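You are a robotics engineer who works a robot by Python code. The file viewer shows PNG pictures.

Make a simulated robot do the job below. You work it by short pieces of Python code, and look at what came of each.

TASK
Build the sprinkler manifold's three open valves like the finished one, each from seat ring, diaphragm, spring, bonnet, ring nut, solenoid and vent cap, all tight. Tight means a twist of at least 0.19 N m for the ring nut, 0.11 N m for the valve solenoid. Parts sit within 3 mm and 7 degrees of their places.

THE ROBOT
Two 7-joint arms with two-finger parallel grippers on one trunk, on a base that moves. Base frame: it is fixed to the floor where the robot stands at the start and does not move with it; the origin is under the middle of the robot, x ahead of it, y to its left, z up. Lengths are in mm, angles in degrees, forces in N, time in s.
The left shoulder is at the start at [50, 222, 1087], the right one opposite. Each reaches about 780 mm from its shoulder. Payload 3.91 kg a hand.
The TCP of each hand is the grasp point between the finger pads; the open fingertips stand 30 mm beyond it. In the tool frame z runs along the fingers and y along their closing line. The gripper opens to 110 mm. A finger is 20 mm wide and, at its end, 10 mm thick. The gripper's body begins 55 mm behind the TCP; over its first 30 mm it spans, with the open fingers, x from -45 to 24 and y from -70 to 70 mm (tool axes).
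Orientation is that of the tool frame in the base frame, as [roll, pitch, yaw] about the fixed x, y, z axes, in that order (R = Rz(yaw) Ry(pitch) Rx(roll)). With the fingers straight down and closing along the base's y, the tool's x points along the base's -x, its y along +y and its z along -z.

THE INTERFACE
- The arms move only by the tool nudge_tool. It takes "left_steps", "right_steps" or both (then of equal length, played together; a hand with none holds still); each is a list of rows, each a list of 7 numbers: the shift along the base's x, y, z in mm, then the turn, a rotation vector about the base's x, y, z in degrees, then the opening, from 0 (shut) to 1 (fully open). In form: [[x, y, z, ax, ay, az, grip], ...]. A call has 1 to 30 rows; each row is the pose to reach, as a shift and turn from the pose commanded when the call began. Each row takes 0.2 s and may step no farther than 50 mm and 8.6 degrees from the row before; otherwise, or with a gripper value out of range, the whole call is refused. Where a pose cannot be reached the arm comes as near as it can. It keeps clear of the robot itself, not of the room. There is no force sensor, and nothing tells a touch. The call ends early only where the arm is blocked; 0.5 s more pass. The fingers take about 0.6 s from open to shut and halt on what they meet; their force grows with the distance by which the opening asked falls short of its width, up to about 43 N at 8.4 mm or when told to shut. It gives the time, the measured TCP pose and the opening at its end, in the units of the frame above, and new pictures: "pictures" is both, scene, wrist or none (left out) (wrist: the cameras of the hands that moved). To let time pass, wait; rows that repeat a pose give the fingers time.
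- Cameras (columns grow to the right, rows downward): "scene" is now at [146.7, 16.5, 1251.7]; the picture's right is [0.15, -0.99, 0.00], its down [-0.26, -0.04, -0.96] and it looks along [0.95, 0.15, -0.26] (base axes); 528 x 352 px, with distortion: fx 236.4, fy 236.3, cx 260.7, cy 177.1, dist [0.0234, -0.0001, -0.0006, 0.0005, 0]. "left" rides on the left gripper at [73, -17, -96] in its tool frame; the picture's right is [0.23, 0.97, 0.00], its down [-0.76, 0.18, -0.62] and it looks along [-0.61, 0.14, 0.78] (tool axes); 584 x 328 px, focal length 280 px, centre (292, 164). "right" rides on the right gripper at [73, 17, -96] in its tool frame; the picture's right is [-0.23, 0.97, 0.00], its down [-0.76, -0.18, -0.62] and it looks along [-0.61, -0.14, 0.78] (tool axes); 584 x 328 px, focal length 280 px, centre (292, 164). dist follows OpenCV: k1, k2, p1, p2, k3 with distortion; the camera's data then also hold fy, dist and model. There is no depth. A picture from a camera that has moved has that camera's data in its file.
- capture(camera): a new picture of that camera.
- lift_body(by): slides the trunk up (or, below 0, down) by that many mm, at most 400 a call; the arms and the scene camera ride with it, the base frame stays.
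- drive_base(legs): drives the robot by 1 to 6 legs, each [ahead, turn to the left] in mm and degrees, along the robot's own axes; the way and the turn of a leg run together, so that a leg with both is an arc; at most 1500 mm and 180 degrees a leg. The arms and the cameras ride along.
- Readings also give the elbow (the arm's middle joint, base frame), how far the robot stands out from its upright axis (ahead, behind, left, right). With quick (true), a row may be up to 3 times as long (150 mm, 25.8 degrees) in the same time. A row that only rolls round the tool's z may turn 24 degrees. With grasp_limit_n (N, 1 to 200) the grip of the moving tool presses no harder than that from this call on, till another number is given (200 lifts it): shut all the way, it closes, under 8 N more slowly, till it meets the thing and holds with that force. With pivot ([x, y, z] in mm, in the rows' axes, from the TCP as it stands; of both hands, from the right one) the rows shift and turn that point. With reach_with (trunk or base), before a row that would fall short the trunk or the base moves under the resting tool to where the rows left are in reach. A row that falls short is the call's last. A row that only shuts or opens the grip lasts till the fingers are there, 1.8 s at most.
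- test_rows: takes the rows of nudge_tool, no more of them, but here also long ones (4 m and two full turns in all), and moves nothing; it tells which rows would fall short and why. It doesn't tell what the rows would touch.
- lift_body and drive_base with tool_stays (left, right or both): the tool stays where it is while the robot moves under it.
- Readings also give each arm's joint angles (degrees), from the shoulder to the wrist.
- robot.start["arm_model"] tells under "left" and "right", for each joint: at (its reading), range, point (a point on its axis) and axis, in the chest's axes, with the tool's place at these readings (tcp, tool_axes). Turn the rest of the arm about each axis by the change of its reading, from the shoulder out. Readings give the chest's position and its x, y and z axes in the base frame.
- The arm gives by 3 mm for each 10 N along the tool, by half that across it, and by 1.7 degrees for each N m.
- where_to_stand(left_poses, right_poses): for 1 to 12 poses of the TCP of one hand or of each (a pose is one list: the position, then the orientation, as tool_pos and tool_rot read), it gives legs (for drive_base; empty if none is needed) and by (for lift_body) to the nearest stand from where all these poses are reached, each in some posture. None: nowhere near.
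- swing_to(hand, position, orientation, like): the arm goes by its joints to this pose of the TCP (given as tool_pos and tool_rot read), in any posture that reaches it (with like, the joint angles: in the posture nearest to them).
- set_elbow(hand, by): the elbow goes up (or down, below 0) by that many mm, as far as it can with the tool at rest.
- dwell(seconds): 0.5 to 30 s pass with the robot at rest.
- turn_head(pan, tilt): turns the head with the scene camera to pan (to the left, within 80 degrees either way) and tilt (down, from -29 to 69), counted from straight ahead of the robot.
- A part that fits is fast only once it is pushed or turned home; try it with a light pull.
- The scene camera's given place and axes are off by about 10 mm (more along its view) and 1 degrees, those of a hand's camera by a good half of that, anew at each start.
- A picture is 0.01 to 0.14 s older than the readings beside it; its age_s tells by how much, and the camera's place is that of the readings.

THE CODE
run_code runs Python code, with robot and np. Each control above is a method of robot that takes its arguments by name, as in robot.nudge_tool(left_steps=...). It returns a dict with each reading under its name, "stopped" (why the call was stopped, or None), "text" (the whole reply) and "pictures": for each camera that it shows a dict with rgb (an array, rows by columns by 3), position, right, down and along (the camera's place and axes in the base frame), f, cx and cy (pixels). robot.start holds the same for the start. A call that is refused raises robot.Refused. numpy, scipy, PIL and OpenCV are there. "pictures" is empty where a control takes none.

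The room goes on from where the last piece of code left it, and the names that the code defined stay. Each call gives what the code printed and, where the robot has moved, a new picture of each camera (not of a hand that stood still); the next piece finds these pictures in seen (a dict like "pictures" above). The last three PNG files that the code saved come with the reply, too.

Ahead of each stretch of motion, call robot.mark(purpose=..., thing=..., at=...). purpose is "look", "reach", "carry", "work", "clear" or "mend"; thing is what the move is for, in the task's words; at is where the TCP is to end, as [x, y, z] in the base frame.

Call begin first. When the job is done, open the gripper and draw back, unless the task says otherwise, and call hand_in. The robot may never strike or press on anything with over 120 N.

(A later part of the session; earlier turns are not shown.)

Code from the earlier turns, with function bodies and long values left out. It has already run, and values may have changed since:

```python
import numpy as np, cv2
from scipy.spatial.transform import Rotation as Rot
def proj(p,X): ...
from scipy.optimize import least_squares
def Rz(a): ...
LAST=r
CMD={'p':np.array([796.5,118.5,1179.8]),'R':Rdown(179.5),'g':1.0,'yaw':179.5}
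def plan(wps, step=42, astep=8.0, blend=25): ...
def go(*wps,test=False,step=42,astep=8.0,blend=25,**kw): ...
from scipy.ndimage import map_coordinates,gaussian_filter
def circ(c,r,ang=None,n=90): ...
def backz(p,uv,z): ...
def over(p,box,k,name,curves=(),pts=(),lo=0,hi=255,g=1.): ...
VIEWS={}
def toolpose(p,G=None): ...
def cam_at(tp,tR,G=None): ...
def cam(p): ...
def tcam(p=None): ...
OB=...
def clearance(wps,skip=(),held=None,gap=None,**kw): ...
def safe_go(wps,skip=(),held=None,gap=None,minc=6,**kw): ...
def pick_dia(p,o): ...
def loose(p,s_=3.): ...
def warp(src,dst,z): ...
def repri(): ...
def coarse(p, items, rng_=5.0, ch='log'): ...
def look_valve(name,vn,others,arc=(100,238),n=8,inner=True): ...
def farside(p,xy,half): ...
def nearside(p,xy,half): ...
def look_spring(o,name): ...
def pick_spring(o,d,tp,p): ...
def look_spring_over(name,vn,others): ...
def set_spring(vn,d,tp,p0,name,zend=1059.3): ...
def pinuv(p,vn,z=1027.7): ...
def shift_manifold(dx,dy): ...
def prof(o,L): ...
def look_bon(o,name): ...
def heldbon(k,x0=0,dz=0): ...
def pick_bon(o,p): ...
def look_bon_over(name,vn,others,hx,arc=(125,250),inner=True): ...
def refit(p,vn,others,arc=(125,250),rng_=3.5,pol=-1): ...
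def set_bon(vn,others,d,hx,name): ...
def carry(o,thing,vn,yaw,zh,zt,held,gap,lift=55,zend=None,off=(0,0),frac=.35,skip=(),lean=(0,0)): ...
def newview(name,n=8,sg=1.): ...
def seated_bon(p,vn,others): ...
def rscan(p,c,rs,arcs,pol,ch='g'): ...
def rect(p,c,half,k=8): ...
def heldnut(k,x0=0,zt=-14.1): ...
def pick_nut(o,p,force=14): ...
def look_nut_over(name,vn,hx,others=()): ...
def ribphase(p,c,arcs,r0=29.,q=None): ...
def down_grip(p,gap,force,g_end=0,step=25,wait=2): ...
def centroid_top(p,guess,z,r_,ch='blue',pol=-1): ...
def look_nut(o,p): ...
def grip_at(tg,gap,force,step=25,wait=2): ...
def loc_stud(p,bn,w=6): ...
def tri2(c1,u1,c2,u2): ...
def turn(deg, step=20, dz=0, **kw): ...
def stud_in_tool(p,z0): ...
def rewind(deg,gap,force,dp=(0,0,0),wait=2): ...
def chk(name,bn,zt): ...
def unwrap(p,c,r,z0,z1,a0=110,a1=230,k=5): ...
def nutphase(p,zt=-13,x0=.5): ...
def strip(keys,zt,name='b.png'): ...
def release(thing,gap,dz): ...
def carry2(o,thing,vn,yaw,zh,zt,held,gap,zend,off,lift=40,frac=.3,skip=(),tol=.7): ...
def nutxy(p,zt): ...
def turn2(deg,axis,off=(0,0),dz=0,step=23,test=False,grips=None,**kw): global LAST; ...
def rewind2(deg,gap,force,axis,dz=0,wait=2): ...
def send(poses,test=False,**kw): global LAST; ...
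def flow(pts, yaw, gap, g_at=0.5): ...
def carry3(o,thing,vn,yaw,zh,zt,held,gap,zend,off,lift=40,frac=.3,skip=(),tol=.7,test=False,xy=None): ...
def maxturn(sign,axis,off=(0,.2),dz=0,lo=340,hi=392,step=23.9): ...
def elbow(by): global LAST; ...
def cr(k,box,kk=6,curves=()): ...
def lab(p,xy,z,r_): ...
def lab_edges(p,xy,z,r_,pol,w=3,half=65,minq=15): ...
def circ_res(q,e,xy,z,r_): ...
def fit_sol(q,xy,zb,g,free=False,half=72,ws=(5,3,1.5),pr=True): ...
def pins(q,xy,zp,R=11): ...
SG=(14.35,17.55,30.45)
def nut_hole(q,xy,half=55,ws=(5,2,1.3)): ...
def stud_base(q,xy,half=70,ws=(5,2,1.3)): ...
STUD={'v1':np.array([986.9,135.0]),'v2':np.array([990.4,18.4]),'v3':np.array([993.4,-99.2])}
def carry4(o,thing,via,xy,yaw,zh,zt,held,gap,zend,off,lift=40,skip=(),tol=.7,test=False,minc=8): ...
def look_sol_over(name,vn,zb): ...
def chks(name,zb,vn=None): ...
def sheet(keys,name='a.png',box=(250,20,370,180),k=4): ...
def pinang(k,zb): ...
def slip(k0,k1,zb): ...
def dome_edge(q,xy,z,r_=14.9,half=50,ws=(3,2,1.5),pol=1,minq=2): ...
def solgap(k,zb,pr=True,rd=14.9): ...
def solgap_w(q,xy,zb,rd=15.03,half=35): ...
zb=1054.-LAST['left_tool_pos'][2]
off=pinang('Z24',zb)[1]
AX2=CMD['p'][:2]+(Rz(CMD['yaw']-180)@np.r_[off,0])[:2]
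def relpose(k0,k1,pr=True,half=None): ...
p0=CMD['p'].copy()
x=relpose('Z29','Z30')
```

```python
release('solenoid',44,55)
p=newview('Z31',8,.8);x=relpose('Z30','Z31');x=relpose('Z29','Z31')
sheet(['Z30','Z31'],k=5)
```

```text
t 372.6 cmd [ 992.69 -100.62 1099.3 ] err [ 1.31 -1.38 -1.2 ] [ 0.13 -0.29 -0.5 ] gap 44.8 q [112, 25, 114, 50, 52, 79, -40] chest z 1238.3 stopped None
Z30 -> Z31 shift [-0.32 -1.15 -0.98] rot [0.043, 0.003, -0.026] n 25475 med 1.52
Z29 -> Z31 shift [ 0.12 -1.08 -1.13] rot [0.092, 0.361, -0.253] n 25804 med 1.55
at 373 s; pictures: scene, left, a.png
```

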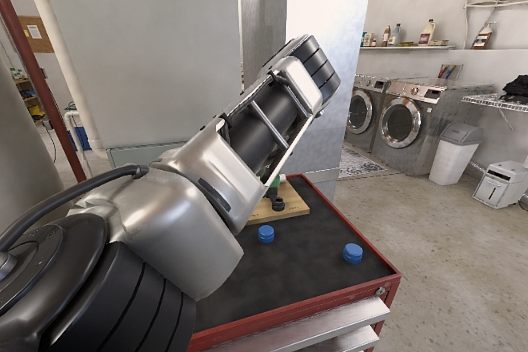

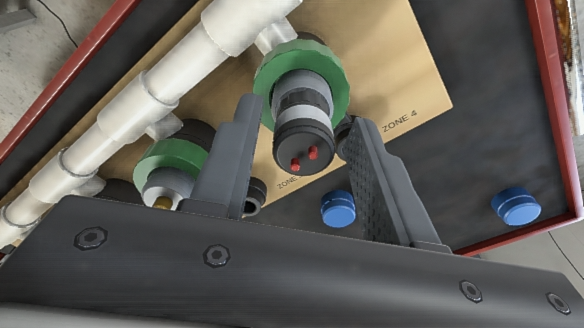

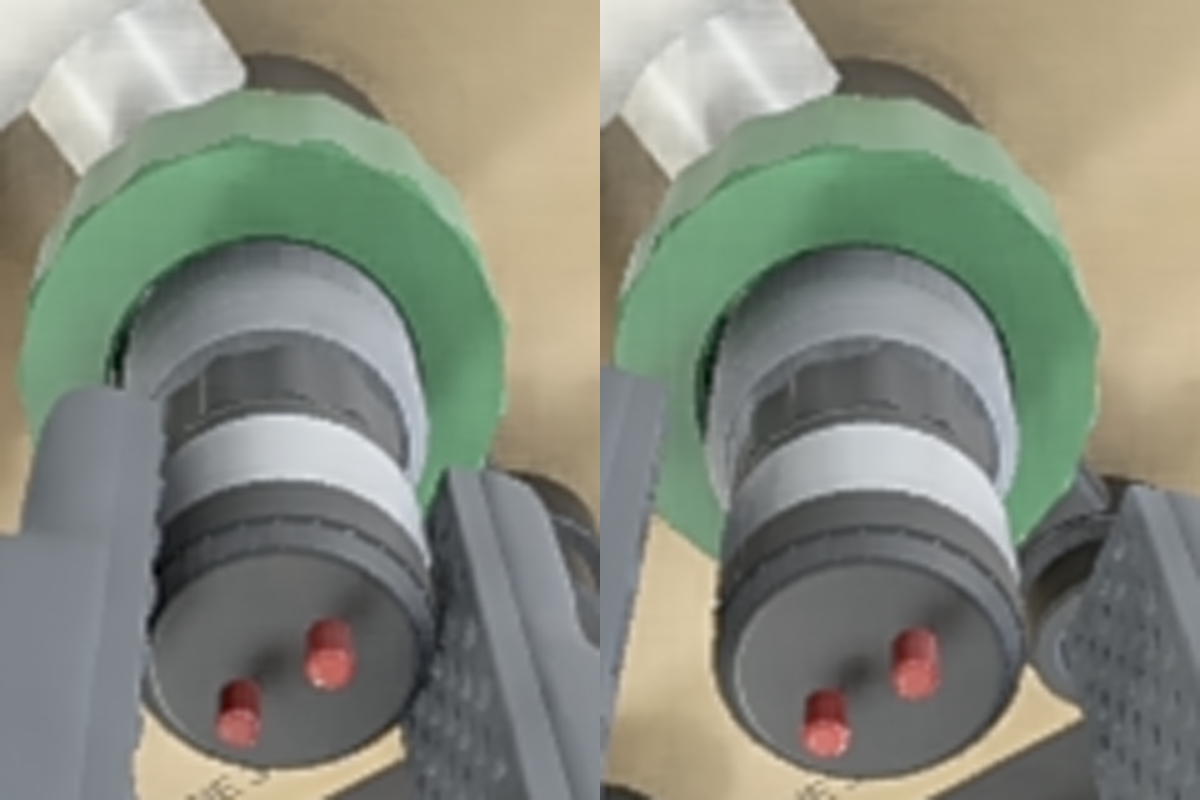

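```python
def press_twist(tag,vn,zb,dz=17,deg=16):
    p=chks(tag+'a',zb,vn);off=pinang(tag+'a',zb)[1];ax=CMD['p'][:2]+(Rz(CMD['yaw']-180)@np.r_[off,0])[:2]
    p0=CMD['p'].copy()
    send([(p0+[0,0,z],CMD['R'],0) for z in (-dz*.4,-dz*.75,-dz)])
    p=chks(tag+'b',zb,vn);c0=relpose(tag+'a',tag+'b')
    turn2(deg,ax,off,step=8);p=chks(tag+'c',zb,vn)
    p0=CMD['p'].copy();up_=min(dz,LAST['left_tool_pos'][2]-p0[2])
    send([(p0+[0,0,z],CMD['R'],0) for z in (up_*.5,up_)],pictures='wrist')
    p=chks(tag+'d',zb,vn);x=relpose(tag+'c',tag+'d');print('twist N m',-x[5]/1.7,'with coupling',-(x[5]+c0[5])/1.7)
    solgap(tag+'d',zb);sheet([tag+'a',tag+'c',tag+'d'],k=4)
robot.mark(purpose='work',thing='solenoid',at=[992.7,-100.6,1098.])
r=send([(CMD['p']+[0,.6,.8],CMD['R'],0)]*2,grasp_limit_n=200)
zb=1054.-LAST['left_tool_pos'][2]
press_twist('Z32','v3',zb)
```

```text
t 373.6 cmd [ 992.69 -100.02 1100.1 ] err [ 0.51 -2.38 -1.  ] [-0.07 -0.07 -0.5 ] gap 26.5 q [112, 25, 114, 50, 52, 79, -40] chest z 1238.4 stopped None
Z32a held [2.6  0.15] pins 146.7 nut rel: along -0.40 across -0.43, bottom 1054.3
t 374.4 cmd [ 992.69 -100.02 1083.1 ] err [ 0.21 -2.28 15.9 ] [-0.1  -0.49 -0.5 ] gap 26.5 q [112, 26, 114, 50, 52, 79, -40] chest z 1239.2 stopped None
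Z32b held [2.61 0.15] pins 148.1 nut rel: along -0.66 across -0.48, bottom 1053.7
Z32a -> Z32b shift [-0.4  -0.   -0.01] rot [-0.007, -0.422, -0.131] n 25864 med 1.47
t 375.2 cmd [ 992.12 -100.46 1083.1 ] yaw -64.0 err [ 1.78 -1.34 15.9 ] [-0.28 -0.58 -0.2 ] gap 26.5 q [114, 26, 117, 50, 48, 78, -55] allow [130.0, -230.0] stopped None
Z32c held [2.64 0.17] pins 146.4 nut rel: along -0.17 across -0.64, bottom 1053.4
t 375.8 cmd [ 992.12 -100.46 1099.  ] err [ 1.98 -1.34  0.  ] [-0.18 -0.31 -0.4 ] gap 26.5 q [115, 26, 117, 51, 48, 78, -55] chest z 1236.1 stopped None
Z32d held [2.64 0.16] pins 147.1 nut rel: along -0.04 across -0.63, bottom 1053.8
Z32c -> Z32d shift [ 0.38 -0.   -0.06] rot [0.095, 0.326, -0.344] n 14355 med 1.17
twist N m 0.20231593249186758 with coupling 0.2791256790347111
Z32d [2.64 0.17] [(np.float64(0.1), np.float32(51.6)), (np.float64(5.3), np.float32(0.6)), (np.float64(8.5), np.float32(-1.1))]
at 376 s; pictures: scene, left, a.png
```

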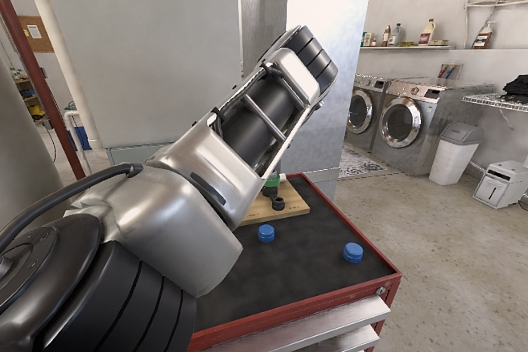

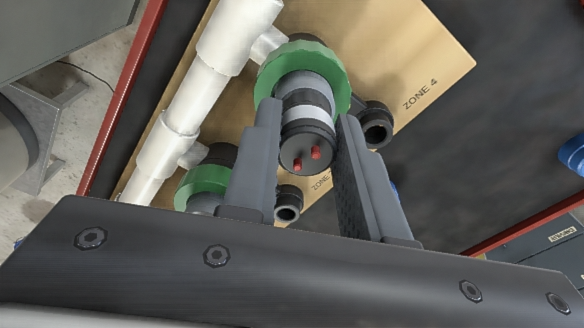

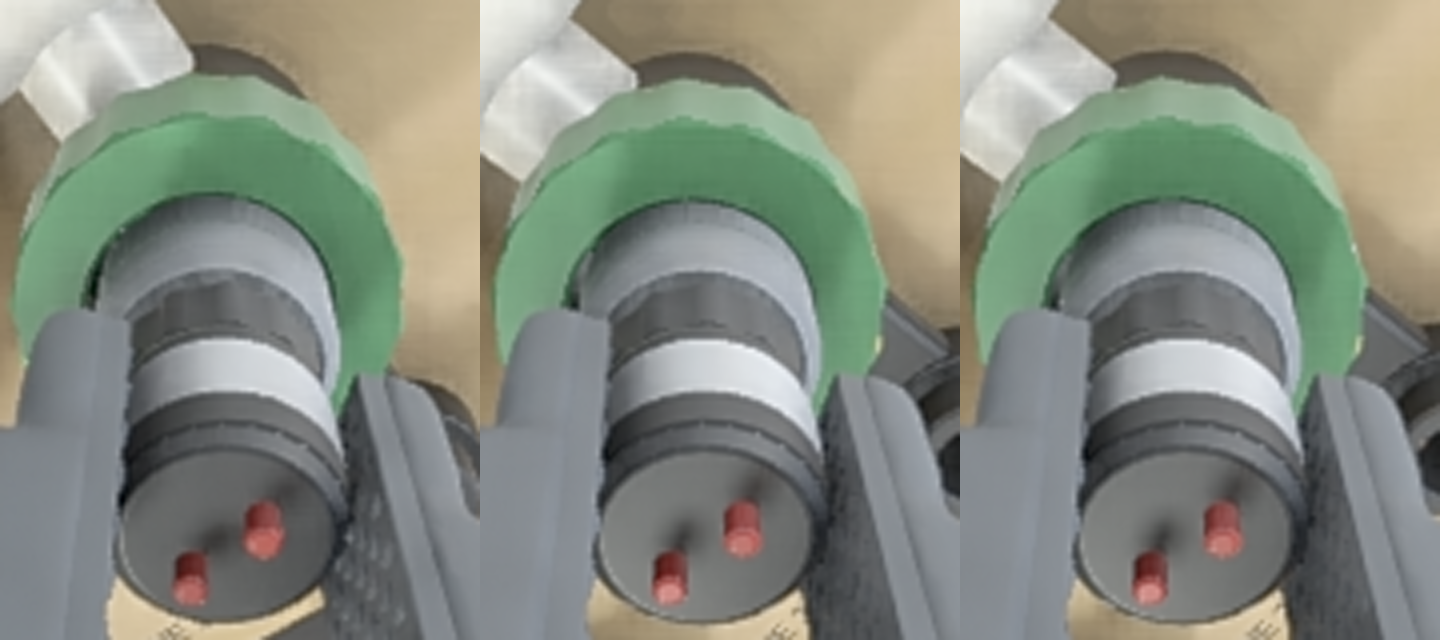

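```python
release('solenoid',46,45)
OB['v3'][3]=1098
t=np.array([948.1,372.7,1044.]);p0=CMD['p'].copy()
wps=flow([p0+[0,0,46],[935,60,1146],[920,300,1135],t+[0,0,50],t],2,46,g_at=.9)
print([(np.round(w[0]),round(w[1]),round(w[2])) for w in wps],len(plan(wps,astep=8.4)[0]))
clearance(wps,('v3n',));print(go(*wps,test=True,astep=8.4))
```

```text
t 376.5 cmd [ 992.12 -100.46 1099.  ] err [-0.12 -1.14 -0.1 ] [ 0.  -0.  -0.5] gap 45.8 q [114, 26, 117, 51, 48, 78, -55] chest z 1236.6 stopped None
[(array([ 992., -100., 1145.]), -59, 46), (array([ 935.,   60., 1146.]), -39, 46), (array([ 920.,  300., 1135.]), -11, 46), (array([ 948.,  373., 1094.]), 0, 46), (array([ 948.,  373., 1044.]), 2, 46)] 15
clearance [(4.3, 'v3'), (14.2, 'sol2'), (20.5, 'v0'), (29.4, 'sol3')]
every row is in reach
at 377 s; pictures: scene, left
```

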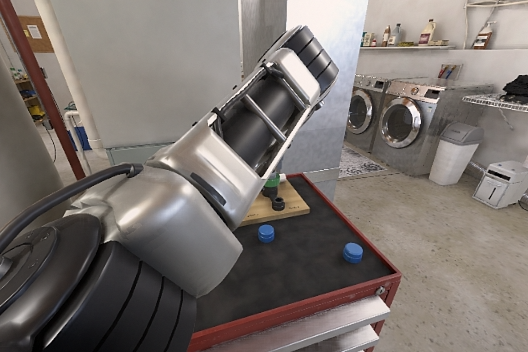

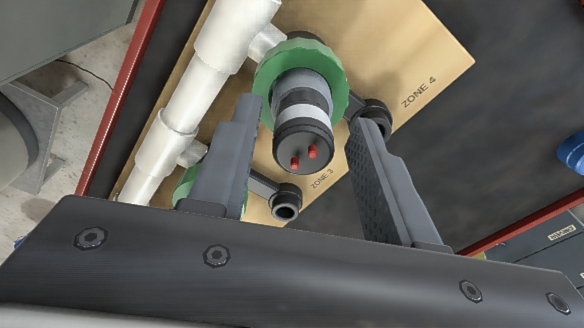

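```python
wps=flow([p0+[0,0,60],[935,60,1150],[920,300,1135],t+[0,0,50],t],2,46,g_at=.9)
robot.mark(purpose='reach',thing='solenoid',at=[948.1,372.7,1008.])
r=safe_go(wps,skip=('v3','v3n'),astep=8.4,minc=10)
def look_sol(name,o):
    p=newview(name,8,1.);q=cam(p);xy,_=fit_sol(q,OB[o][:2],958,SG,ws=(7,3,1.5));print(pins(q,xy,999.4));tp=toolpose(p)[0];print('tool',tp,'minus cmd',tp-p['cp'])
    over(q,(220,10,400,190),5,'a.png',[circ(np.r_[xy,958+z],14.35) for z in (17.55,30.45)],g=.7);return p,xy,tp
p,xy,tp=look_sol('Z33','sol2')
```

```text
clearance [(14.2, 'sol2'), (21.2, 'v0'), (29.4, 'sol3'), (50.4, 'v0n')]
t 380.2 cmd [ 948.1  372.7 1044. ] err [-0.4 -2.4 -1.7] [ 0.2   0.01 -0.6 ] gap 45.8 q [148, 60, 74, 76, 52, 63, -55] chest z 1238.3 stopped None
sol [944.91 372.39] [14.35 17.55 30.45] [48, 48] med 0.06
(array([944.95, 372.5 ]), np.float64(175.4367672078901), np.float64(10.493351577207184))
tool [ 946.95  369.67 1042.18] minus cmd [-1.15 -3.03 -1.82]
at 380 s; pictures: scene, left, a.png
```

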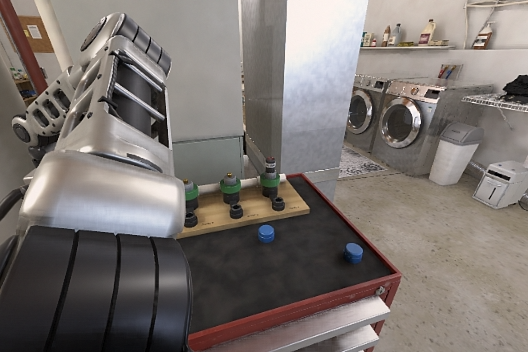

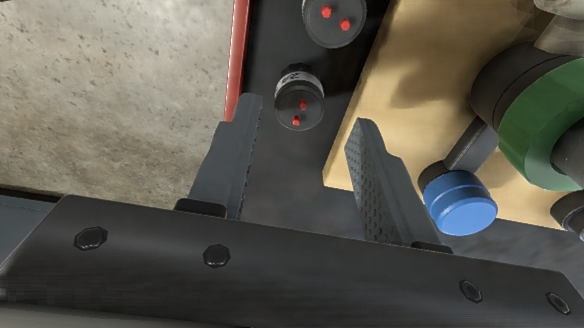

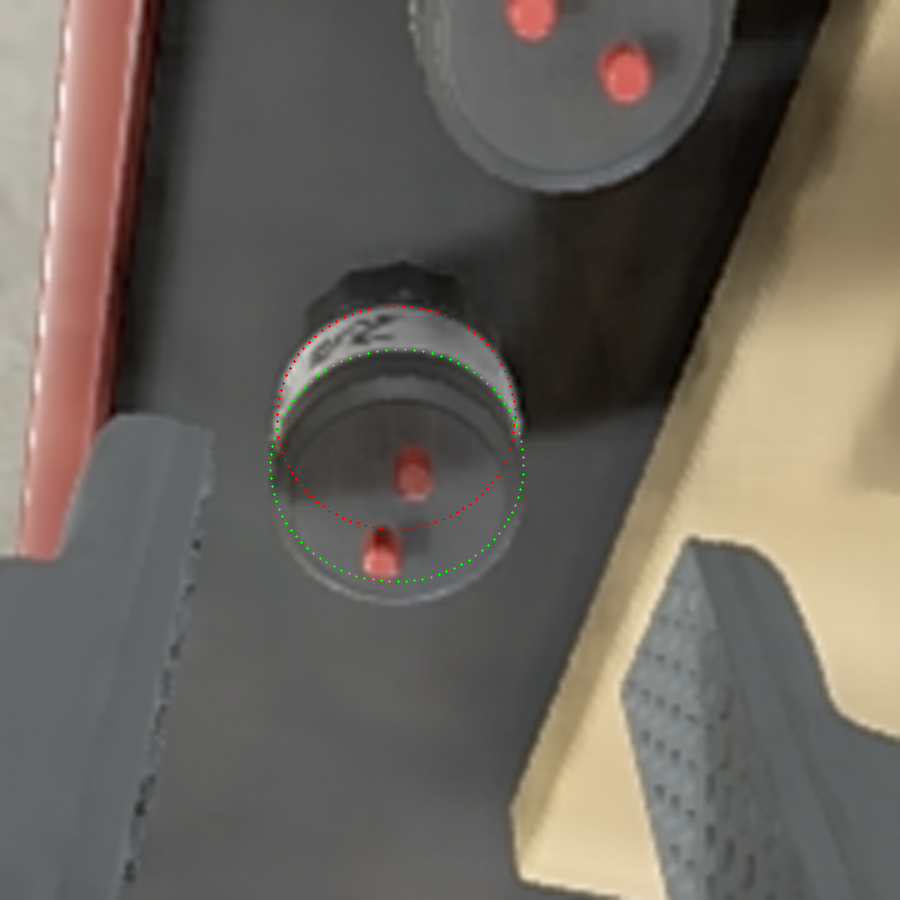

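```python
r=grip_at(np.array([946.4,374.0,1009.]),41,20,step=20)
def held_sol(name):
    p=newview(name,6,.8);tp=toolpose(p)[0];zb=959-tp[2];print(tp,zb)
    q=tcam(p);hxy,_=fit_sol(q,[0,.2],zb,SG);print(pins(q,hxy,zb+41.4))
    over(q,(220,20,400,200),5,'a.png',[circ(np.r_[hxy,zb+z],14.35) for z in (0,17.55,30.45)],g=.7);return zb,hxy
ZB,hxy=held_sol('Z34')
via=[np.array([925,335,1110.]),np.array([918,230,1140.]),np.array([945,100,1140.])]
for yw in (184,188): carry4('sol2','solenoid',via,STUD['v2'],yw,1117,1138,(15,51),27,1105,hxy,lift=50,skip=('v2','v2n'),test=True)
```

```text
t 381.6 cmd [ 946.4  374.  1009. ] err [ 1.1 -2.3 -2.8] [ 0.2   0.01 -0.6 ] gap 41.4 q [148, 64, 77, 76, 53, 59, -55] chest z 1238.2 stopped None
t 383.1 cmd [ 946.4  374.  1009. ] err [ 1.1 -2.4 -2.7] [ 0.2   0.01 -0.6 ] gap 26.9 q [148, 64, 77, 75, 53, 59, -55] chest z 1238.2 stopped None
[ 947.34  371.1  1006.12] -47.12413892623988
sol [ 1.65 -0.03] [14.35 17.55 30.45] [41, 39] med 0.1
(array([1.75, 0.02]), np.float64(173.04543284582627), np.float64(10.667588493940931))
clearance [(19.8, 'sol3'), (21.0, 'v0'), (29.0, 'v1'), (35.0, 'v0n')]
every row is in reach 23
clearance [(19.8, 'sol3'), (21.1, 'v0'), (29.0, 'v1'), (34.8, 'v0n')]
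every row is in reach 24
at 383 s; pictures: scene, left, a.png
```

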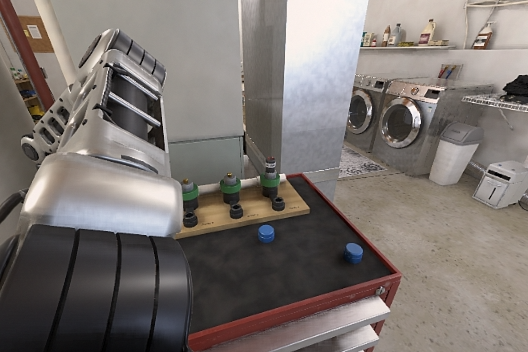

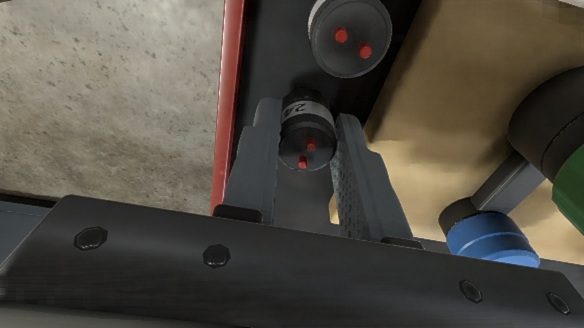

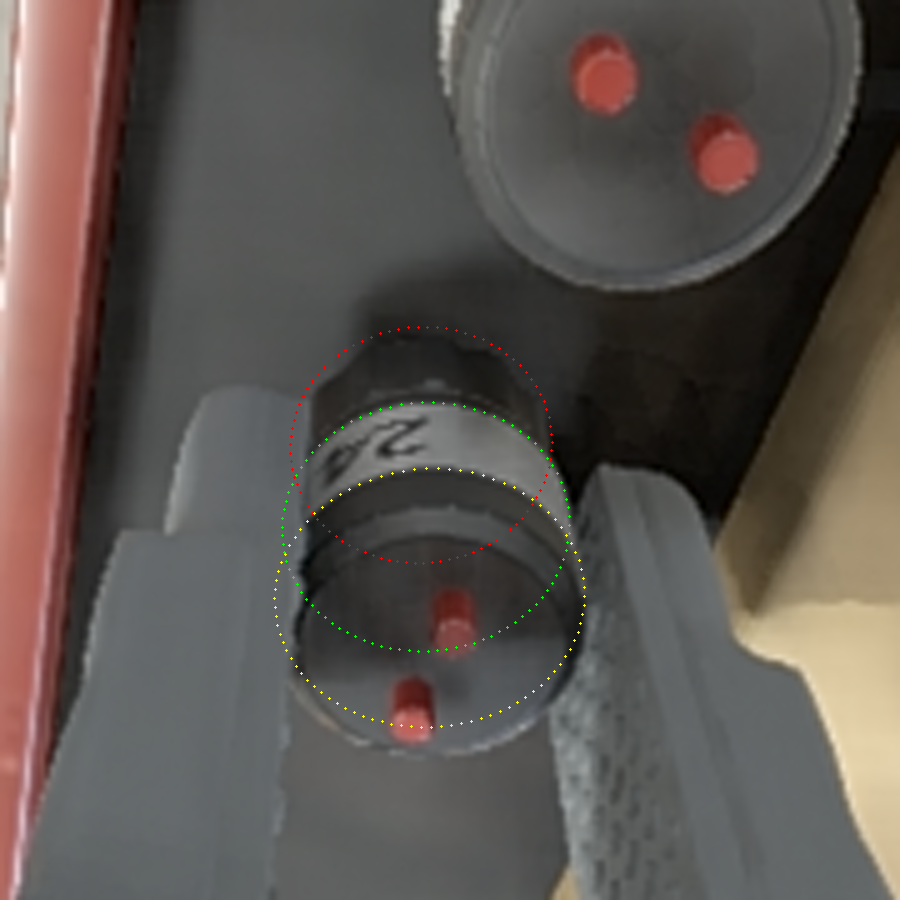

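```python
ZB=-48.;hxy,_=fit_sol(tcam(VIEWS['Z34']),[2,.2],ZB,SG)
carry4('sol2','solenoid',via,STUD['v2'],186,1115.5,1138,(15,49),27,1102,hxy,lift=50,skip=('v2','v2n'))
p,st,hp=look_sol_over('Z35','v2',ZB)
q=cam(p);hx3,pk=solgap_w(q,STUD['v3'],1054);print('zone 4 solenoid',hx3,pk)
u=proj(q,np.r_[hx3,1058])[0];over(q,(u[0]-55,u[1]-50,u[0]+45,u[1]+70),7,'b.png',[circ(np.r_[hx3,1054],15.03),circ(np.r_[hx3,1054],13.3),circ(np.r_[hx3,1054+17.55],14.35)],g=.7);
```

```text
sol [2.05 0.13] [14.35 17.55 30.45] [41, 40] med 0.09
t 384.2 cmd [ 946.4  374.  1059. ] err [ 1.6 -2.7 -0.1] [ 0.1  0.  -0.7] gap 26.9 q [148, 59, 72, 76, 53, 66, -55] chest z 1238.2 stopped None
clearance [(19.5, 'v0'), (23.6, 'sol3'), (30.8, 'v1'), (41.5, 'v0n')]
t 389.6 cmd [ 988.37   18.06 1115.5 ] err [ 1.63 -0.66 -1.9 ] [-0.1  -0.01 -0.6 ] gap 26.9 q [102, 24, 87, 71, 79, 92, 166] chest z 1237.3 stopped None
sol [2.11 0.11] [14.35 17.55 30.45] [42, 40] med 0.05
pins (array([ 1.14, -0.27]), np.float64(174.1502398368735), np.float64(9.824728663572031))
tool [ 990.43   17.93 1114.18] minus cmd [ 2.06 -0.13 -1.32] hole [ 990.55   19.08 1035.1 ] 30 0.3 outer [ 991.1    19.21 1014.3 ] 20 held bottom [ 992.53   18.14 1066.18] to go [-1.83  1.19]
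zone 4 solenoid [992.81 -98.86] [(-3.3, 28), (0.1, 63), (3.7, 0), (7.0, 2)]
at 390 s; pictures: scene, left, a.png, b.png
```

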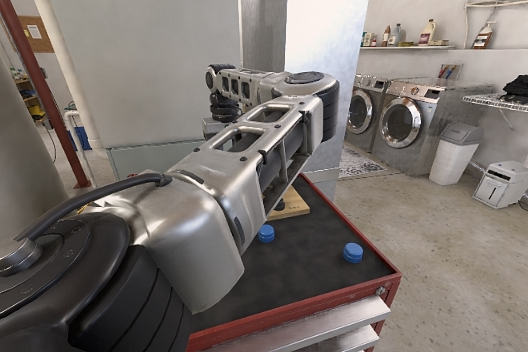

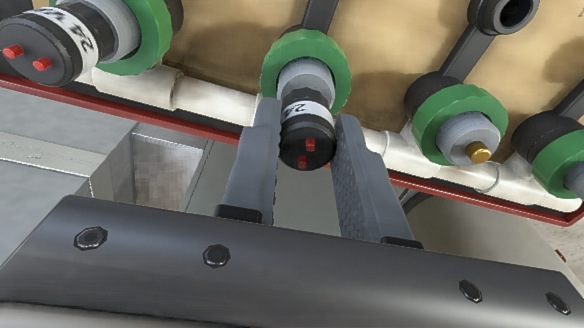

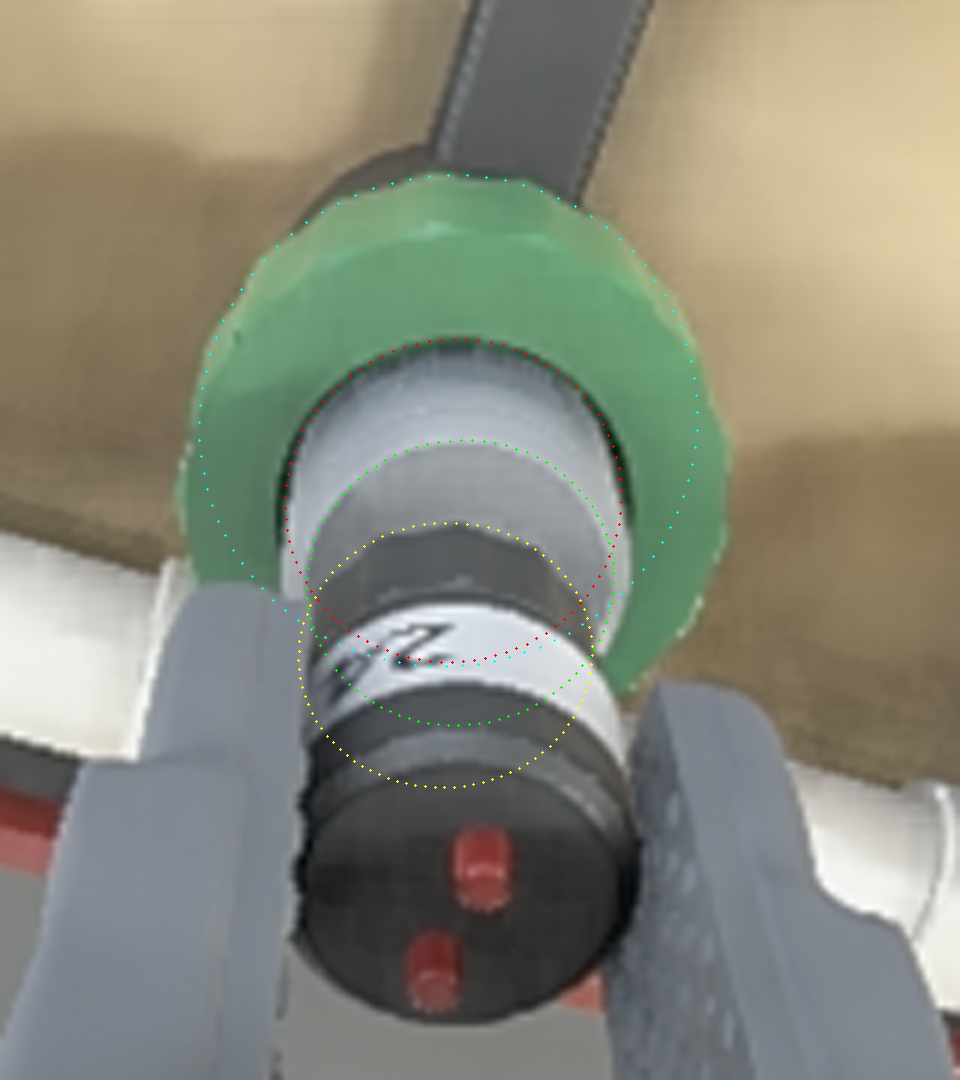

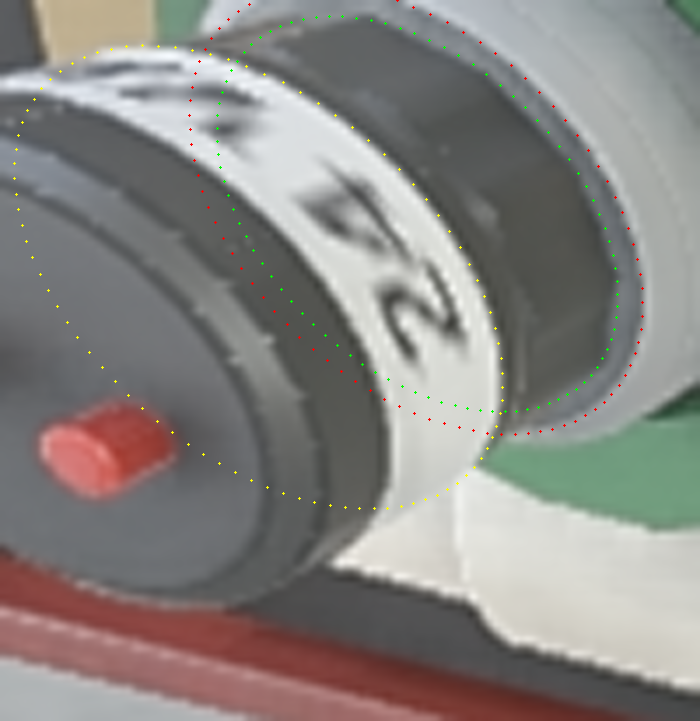

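```python
p0=CMD['p'].copy()
r=send([(p0+[-1.5,1.1,-1.6],CMD['R'],0)],pictures='wrist')
p,st,hp=look_sol_over('Z36','v2',ZB)
```

```text
t 390.2 cmd [ 986.87   19.16 1113.9 ] err [2.53 0.14 0.1 ] [-0.08 -0.21 -0.7 ] gap 26.9 q [102, 24, 87, 71, 79, 91, 165] chest z 1237.3 stopped None
sol [2.11 0.1 ] [14.35 17.55 30.45] [42, 40] med 0.05
pins (array([ 1.1 , -0.29]), np.float64(174.37177854724428), np.float64(9.889141855984752))
tool [ 988.26   18.95 1114.09] minus cmd [ 1.38 -0.2   0.19] hole [ 990.08   18.81 1035.1 ] 29 0.29 outer [ 990.62   18.93 1014.3 ] 20 held bottom [ 990.44   19.19 1066.1 ] to go [-0.21 -0.13]
at 390 s; pictures: scene, a.png
```

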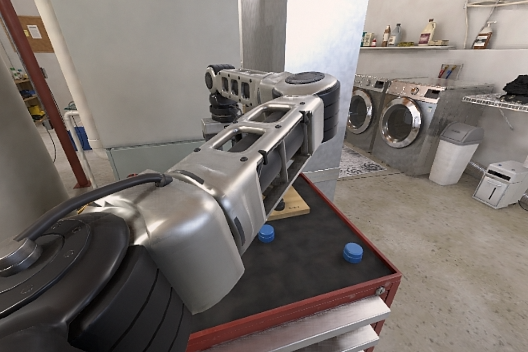

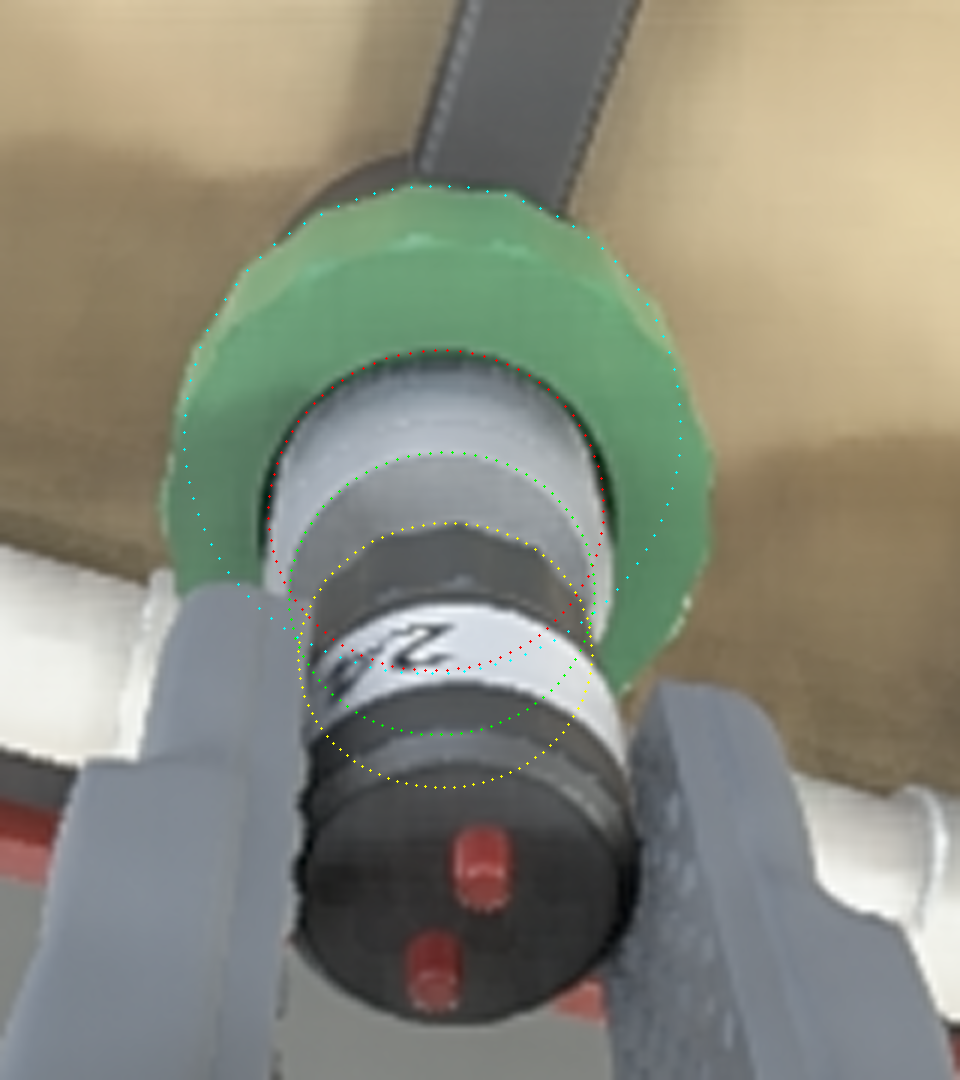

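```python
p0=CMD['p'].copy()
r=send([(p0+[.1,0,z],CMD['R'],0) for z in (-3.5,-7,-10.5)],pictures='wrist')
p,st,hp=look_sol_over('Z37','v2',ZB);solgap('Z37',ZB)
AX=CMD['p'][:2]+(Rz(CMD['yaw']-180)@np.r_[hxy,0])[:2];print(AX,maxturn(1,AX,hxy,dz=-1,step=23))
```

```text
t 391.2 cmd [ 986.97   19.16 1103.4 ] err [1.93 0.04 3.  ] [ 0.03 -0.3  -0.7 ] gap 26.9 q [101, 24, 88, 72, 80, 91, 165] chest z 1237.1 stopped None
sol [2.11 0.1 ] [14.35 17.55 30.45] [42, 41] med 0.06
pins (array([ 1.12, -0.33]), np.float64(174.85761739567397), np.float64(10.05645202137655))
tool [ 988.91   18.85 1106.86] minus cmd [ 1.94 -0.31  3.46] hole [ 991.16   18.62 1035.1 ] 28 0.26 outer [ 991.68   18.77 1014.3 ] 20 held bottom [ 991.21   19.13 1058.86] to go [ 0.1  -0.26]
Z37 [2.11 0.1 ] [(np.float64(1.1), np.float32(1.7)), (np.float64(5.0), np.float32(50.1)), (np.float64(10.0), np.float32(-2.9))]
[989.   19.5] 391
at 391 s; pictures: scene, left, a.png
```

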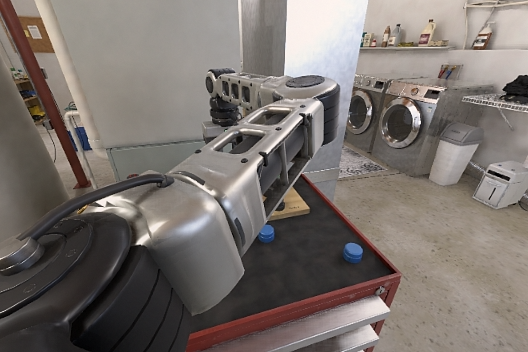

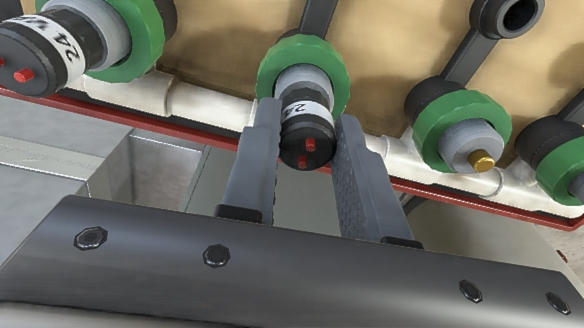

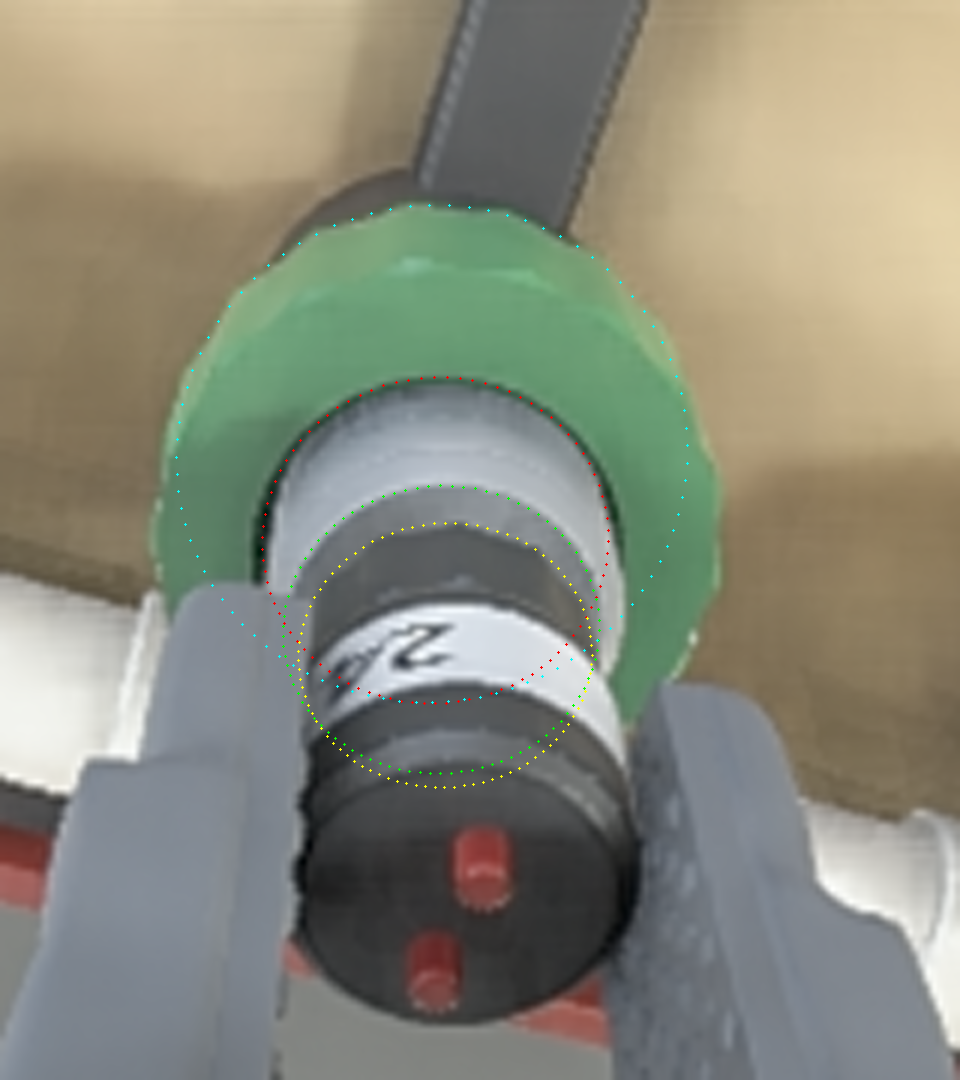

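```python
robot.mark(purpose='work',thing='solenoid',at=[989.3,18.8,1099.])
AX=(989.3,19.0)
r=turn2(376,AX,(1.7,.15),dz=-.8,pictures='wrist');TOT=376
p=chks('Z38',ZB,'v2');solgap('Z38',ZB);sheet(['Z37','Z38'],k=5);print(LAST['left_elbow'])
```

```text
t 395.2 cmd [ 987.6    19.15 1102.6 ] yaw -190.0 err [ 1.9  -0.25  2.8 ] [ 0.06 -0.21 -0.7 ] gap 26.9 q [152, 41, 133, 72, -3, 60, -173] allow [20.0, -360.0] stopped None
Z38 held [2.08 0.09] pins 16.5 nut rel: along 0.26 across 0.59, bottom 1057.4
Z38 [2.08 0.09] [(np.float64(3.6), np.float32(50.6)), (np.float64(8.6), np.float32(-2.9))]
[740.0, 99.4, 1422.1]
at 395 s; pictures: scene, left, a.png
```

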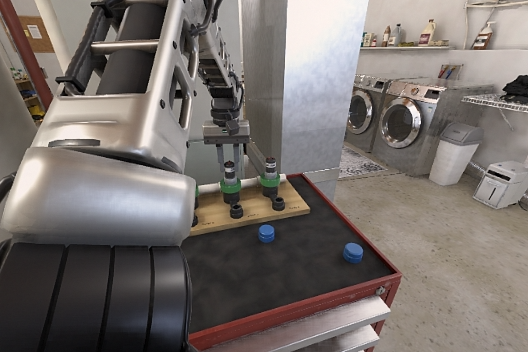

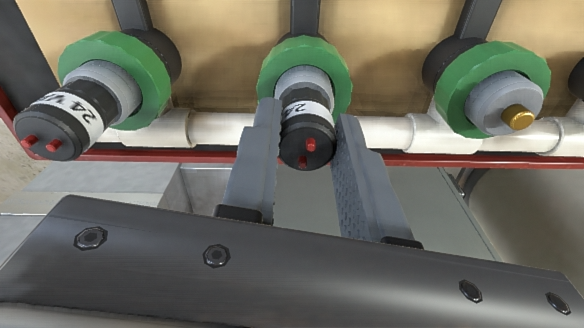

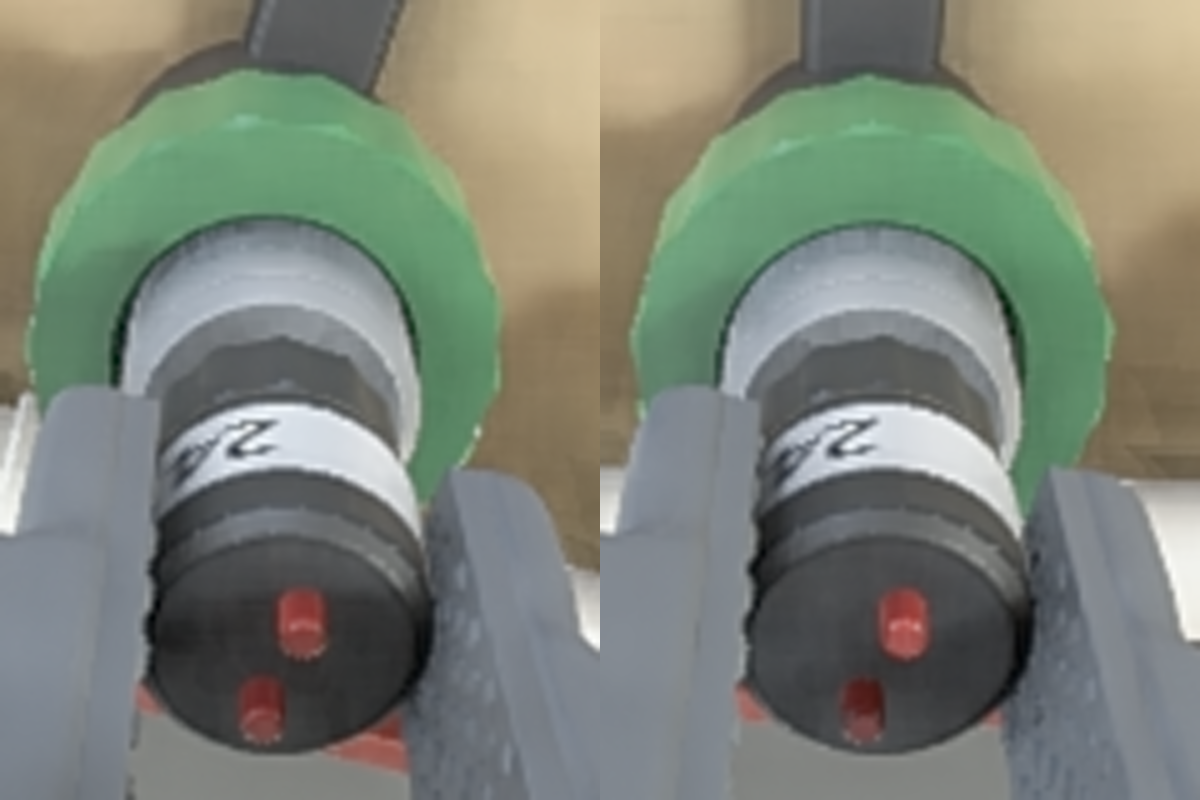

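```python
def stroke(tag,vn,back,fwd,axis,zbase,force=18,z_open=None,dz=-2.2):
    z_open=CMD['p'][2] if z_open is None else z_open
    rewind2(back,42,force,axis,dz=z_open-CMD['p'][2])
    zb=zbase-LAST['left_tool_pos'][2];chks(tag+'a',zb,vn);off=pinang(tag+'a',zb)[1];g0=max(solgap(tag+'a',zb,pr=False),key=lambda x:x[1])[0]
    assert np.linalg.norm(off)<4 and 26<LAST['left_finger_gap']<28
    off=(off-[.4,0])*.8
    t=turn2(fwd,axis,off,dz=dz,test=True);assert t.startswith('every'),t
    turn2(fwd,axis,off,dz=dz,pictures='wrist');chks(tag+'b',zb,vn);g1=max(solgap(tag+'b',zb,pr=False),key=lambda x:x[1])[0]
    print('== gap',g0,'->',g1);return zb
AX=(989.5,18.9)
for i,zo in enumerate((1102.,1101.,1100.)):
    zb=stroke('Z39_%d'%i,'v2',376,376,AX,1054+4.5-TOT/360,z_open=zo);TOT+=376
print(TOT);sheet(['Z39_0b','Z39_1b','Z39_2b'])
```

```text
t 395.9 cmd [ 987.6    19.15 1102.6 ] err [ 1.8  -0.15 -0.1 ] [-0.23 -0.16 -0.7 ] gap 41.9 q [152, 41, 133, 72, -3, 60, -173] chest z 1235.7 stopped None
t 399.5 cmd [ 989.5   18.9 1102. ] yaw 186.0 err [ 0.9 -1.1 -0.5] [ 0.19  0.12 -0.6 ] gap 41.9 q [106, 24, 92, 71, 74, 86, 167] allow [360.0, 0.0] stopped None
t 401.1 cmd [ 989.5   18.9 1102. ] err [ 0.9 -0.8 -0.3] [ 0.19  0.12 -0.6 ] gap 27.2 q [106, 24, 92, 71, 74, 86, 167] chest z 1234.8 stopped None
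Z39_0a held [-0.53 -0.2 ] pins 29.0 nut rel: along 0.79 across 0.63, bottom 1058.0
t 405.0 cmd [ 990.26   18.93 1099.8 ] yaw -190.0 err [ 1.14 -0.33  1.  ] [-0.12 -0.08 -1.2 ] gap 27.2 q [151, 42, 133, 71, -3, 60, -173] allow [20.0, -360.0] stopped None
Z39_0b held [-0.53 -0.2 ] pins 159.1 nut rel: along 0.35 across 0.91, bottom 1057.2
== gap 2.9 -> 2.0
t 405.6 cmd [ 990.26   18.93 1099.8 ] err [ 0.74 -1.33  0.7 ] [-0.1   0.02 -0.9 ] gap 41.7 q [151, 42, 133, 71, -3, 60, -173] chest z 1237.2 stopped None
t 409.2 cmd [ 989.5   18.9 1101. ] yaw 186.0 err [ 0.5 -0.8  0.5] [ 0.01 -0.1  -0.3 ] gap 41.7 q [105, 24, 92, 71, 74, 86, 167] allow [360.0, 0.0] stopped None
t 410.7 cmd [ 989.5   18.9 1101. ] err [ 0.6 -0.8  0.3] [-0.09 -0.11 -0.6 ] gap 26.9 q [105, 24, 92, 71, 74, 86, 167] chest z 1235.1 stopped None
Z39_1a held [0.04 0.03] pins 140.6 nut rel: along -0.09 across 0.27, bottom 1056.6
t 414.6 cmd [ 989.78   18.83 1098.8 ] yaw -190.0 err [0.82 0.97 1.7 ] [-0.12 -0.08 -0.9 ] gap 26.9 q [152, 42, 133, 71, -4, 60, -173] allow [20.0, -360.0] stopped None
Z39_1b held [0.03 0.03] pins 143.1 nut rel: along 0.42 across 0.34, bottom 1055.5
== gap 2.4 -> 1.6
t 415.3 cmd [ 989.78   18.83 1098.8 ] err [0.22 0.47 0.  ] [-0.23 -0.16 -0.6 ] gap 41.8 q [152, 42, 133, 72, -4, 60, -173] chest z 1236.8 stopped None
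t 418.9 cmd [ 989.5   18.9 1100. ] yaw 186.0 err [ 1.   0.3 -0.1] [ 0.1   0.01 -0.6 ] gap 41.8 q [105, 24, 93, 71, 74, 86, 166] allow [360.0, 0.0] stopped None
t 420.5 cmd [ 989.5   18.9 1100. ] err [ 1.   0.4 -0.2] [ 0.1   0.01 -0.6 ] gap 27.1 q [105, 24, 93, 71, 74, 86, 166] chest z 1236.4 stopped None
Z39_2a held [0.01 0.1 ] pins 126.2 nut rel: along 0.27 across -0.64, bottom 1055.2
t 424.3 cmd [ 989.8    18.76 1097.8 ] yaw -190.0 err [ 1.5  -1.06  0.5 ] [ 0.1  -0.02 -0.9 ] gap 27.1 q [151, 42, 133, 71, -4, 60, -173] allow [20.0, -360.0] stopped None
Z39_2b held [0.   0.09] pins 126.8 nut rel: along 0.18 across 0.51, bottom 1054.7
== gap 1.6 -> 0.9
1504
at 424 s; pictures: scene, left, a.png
```

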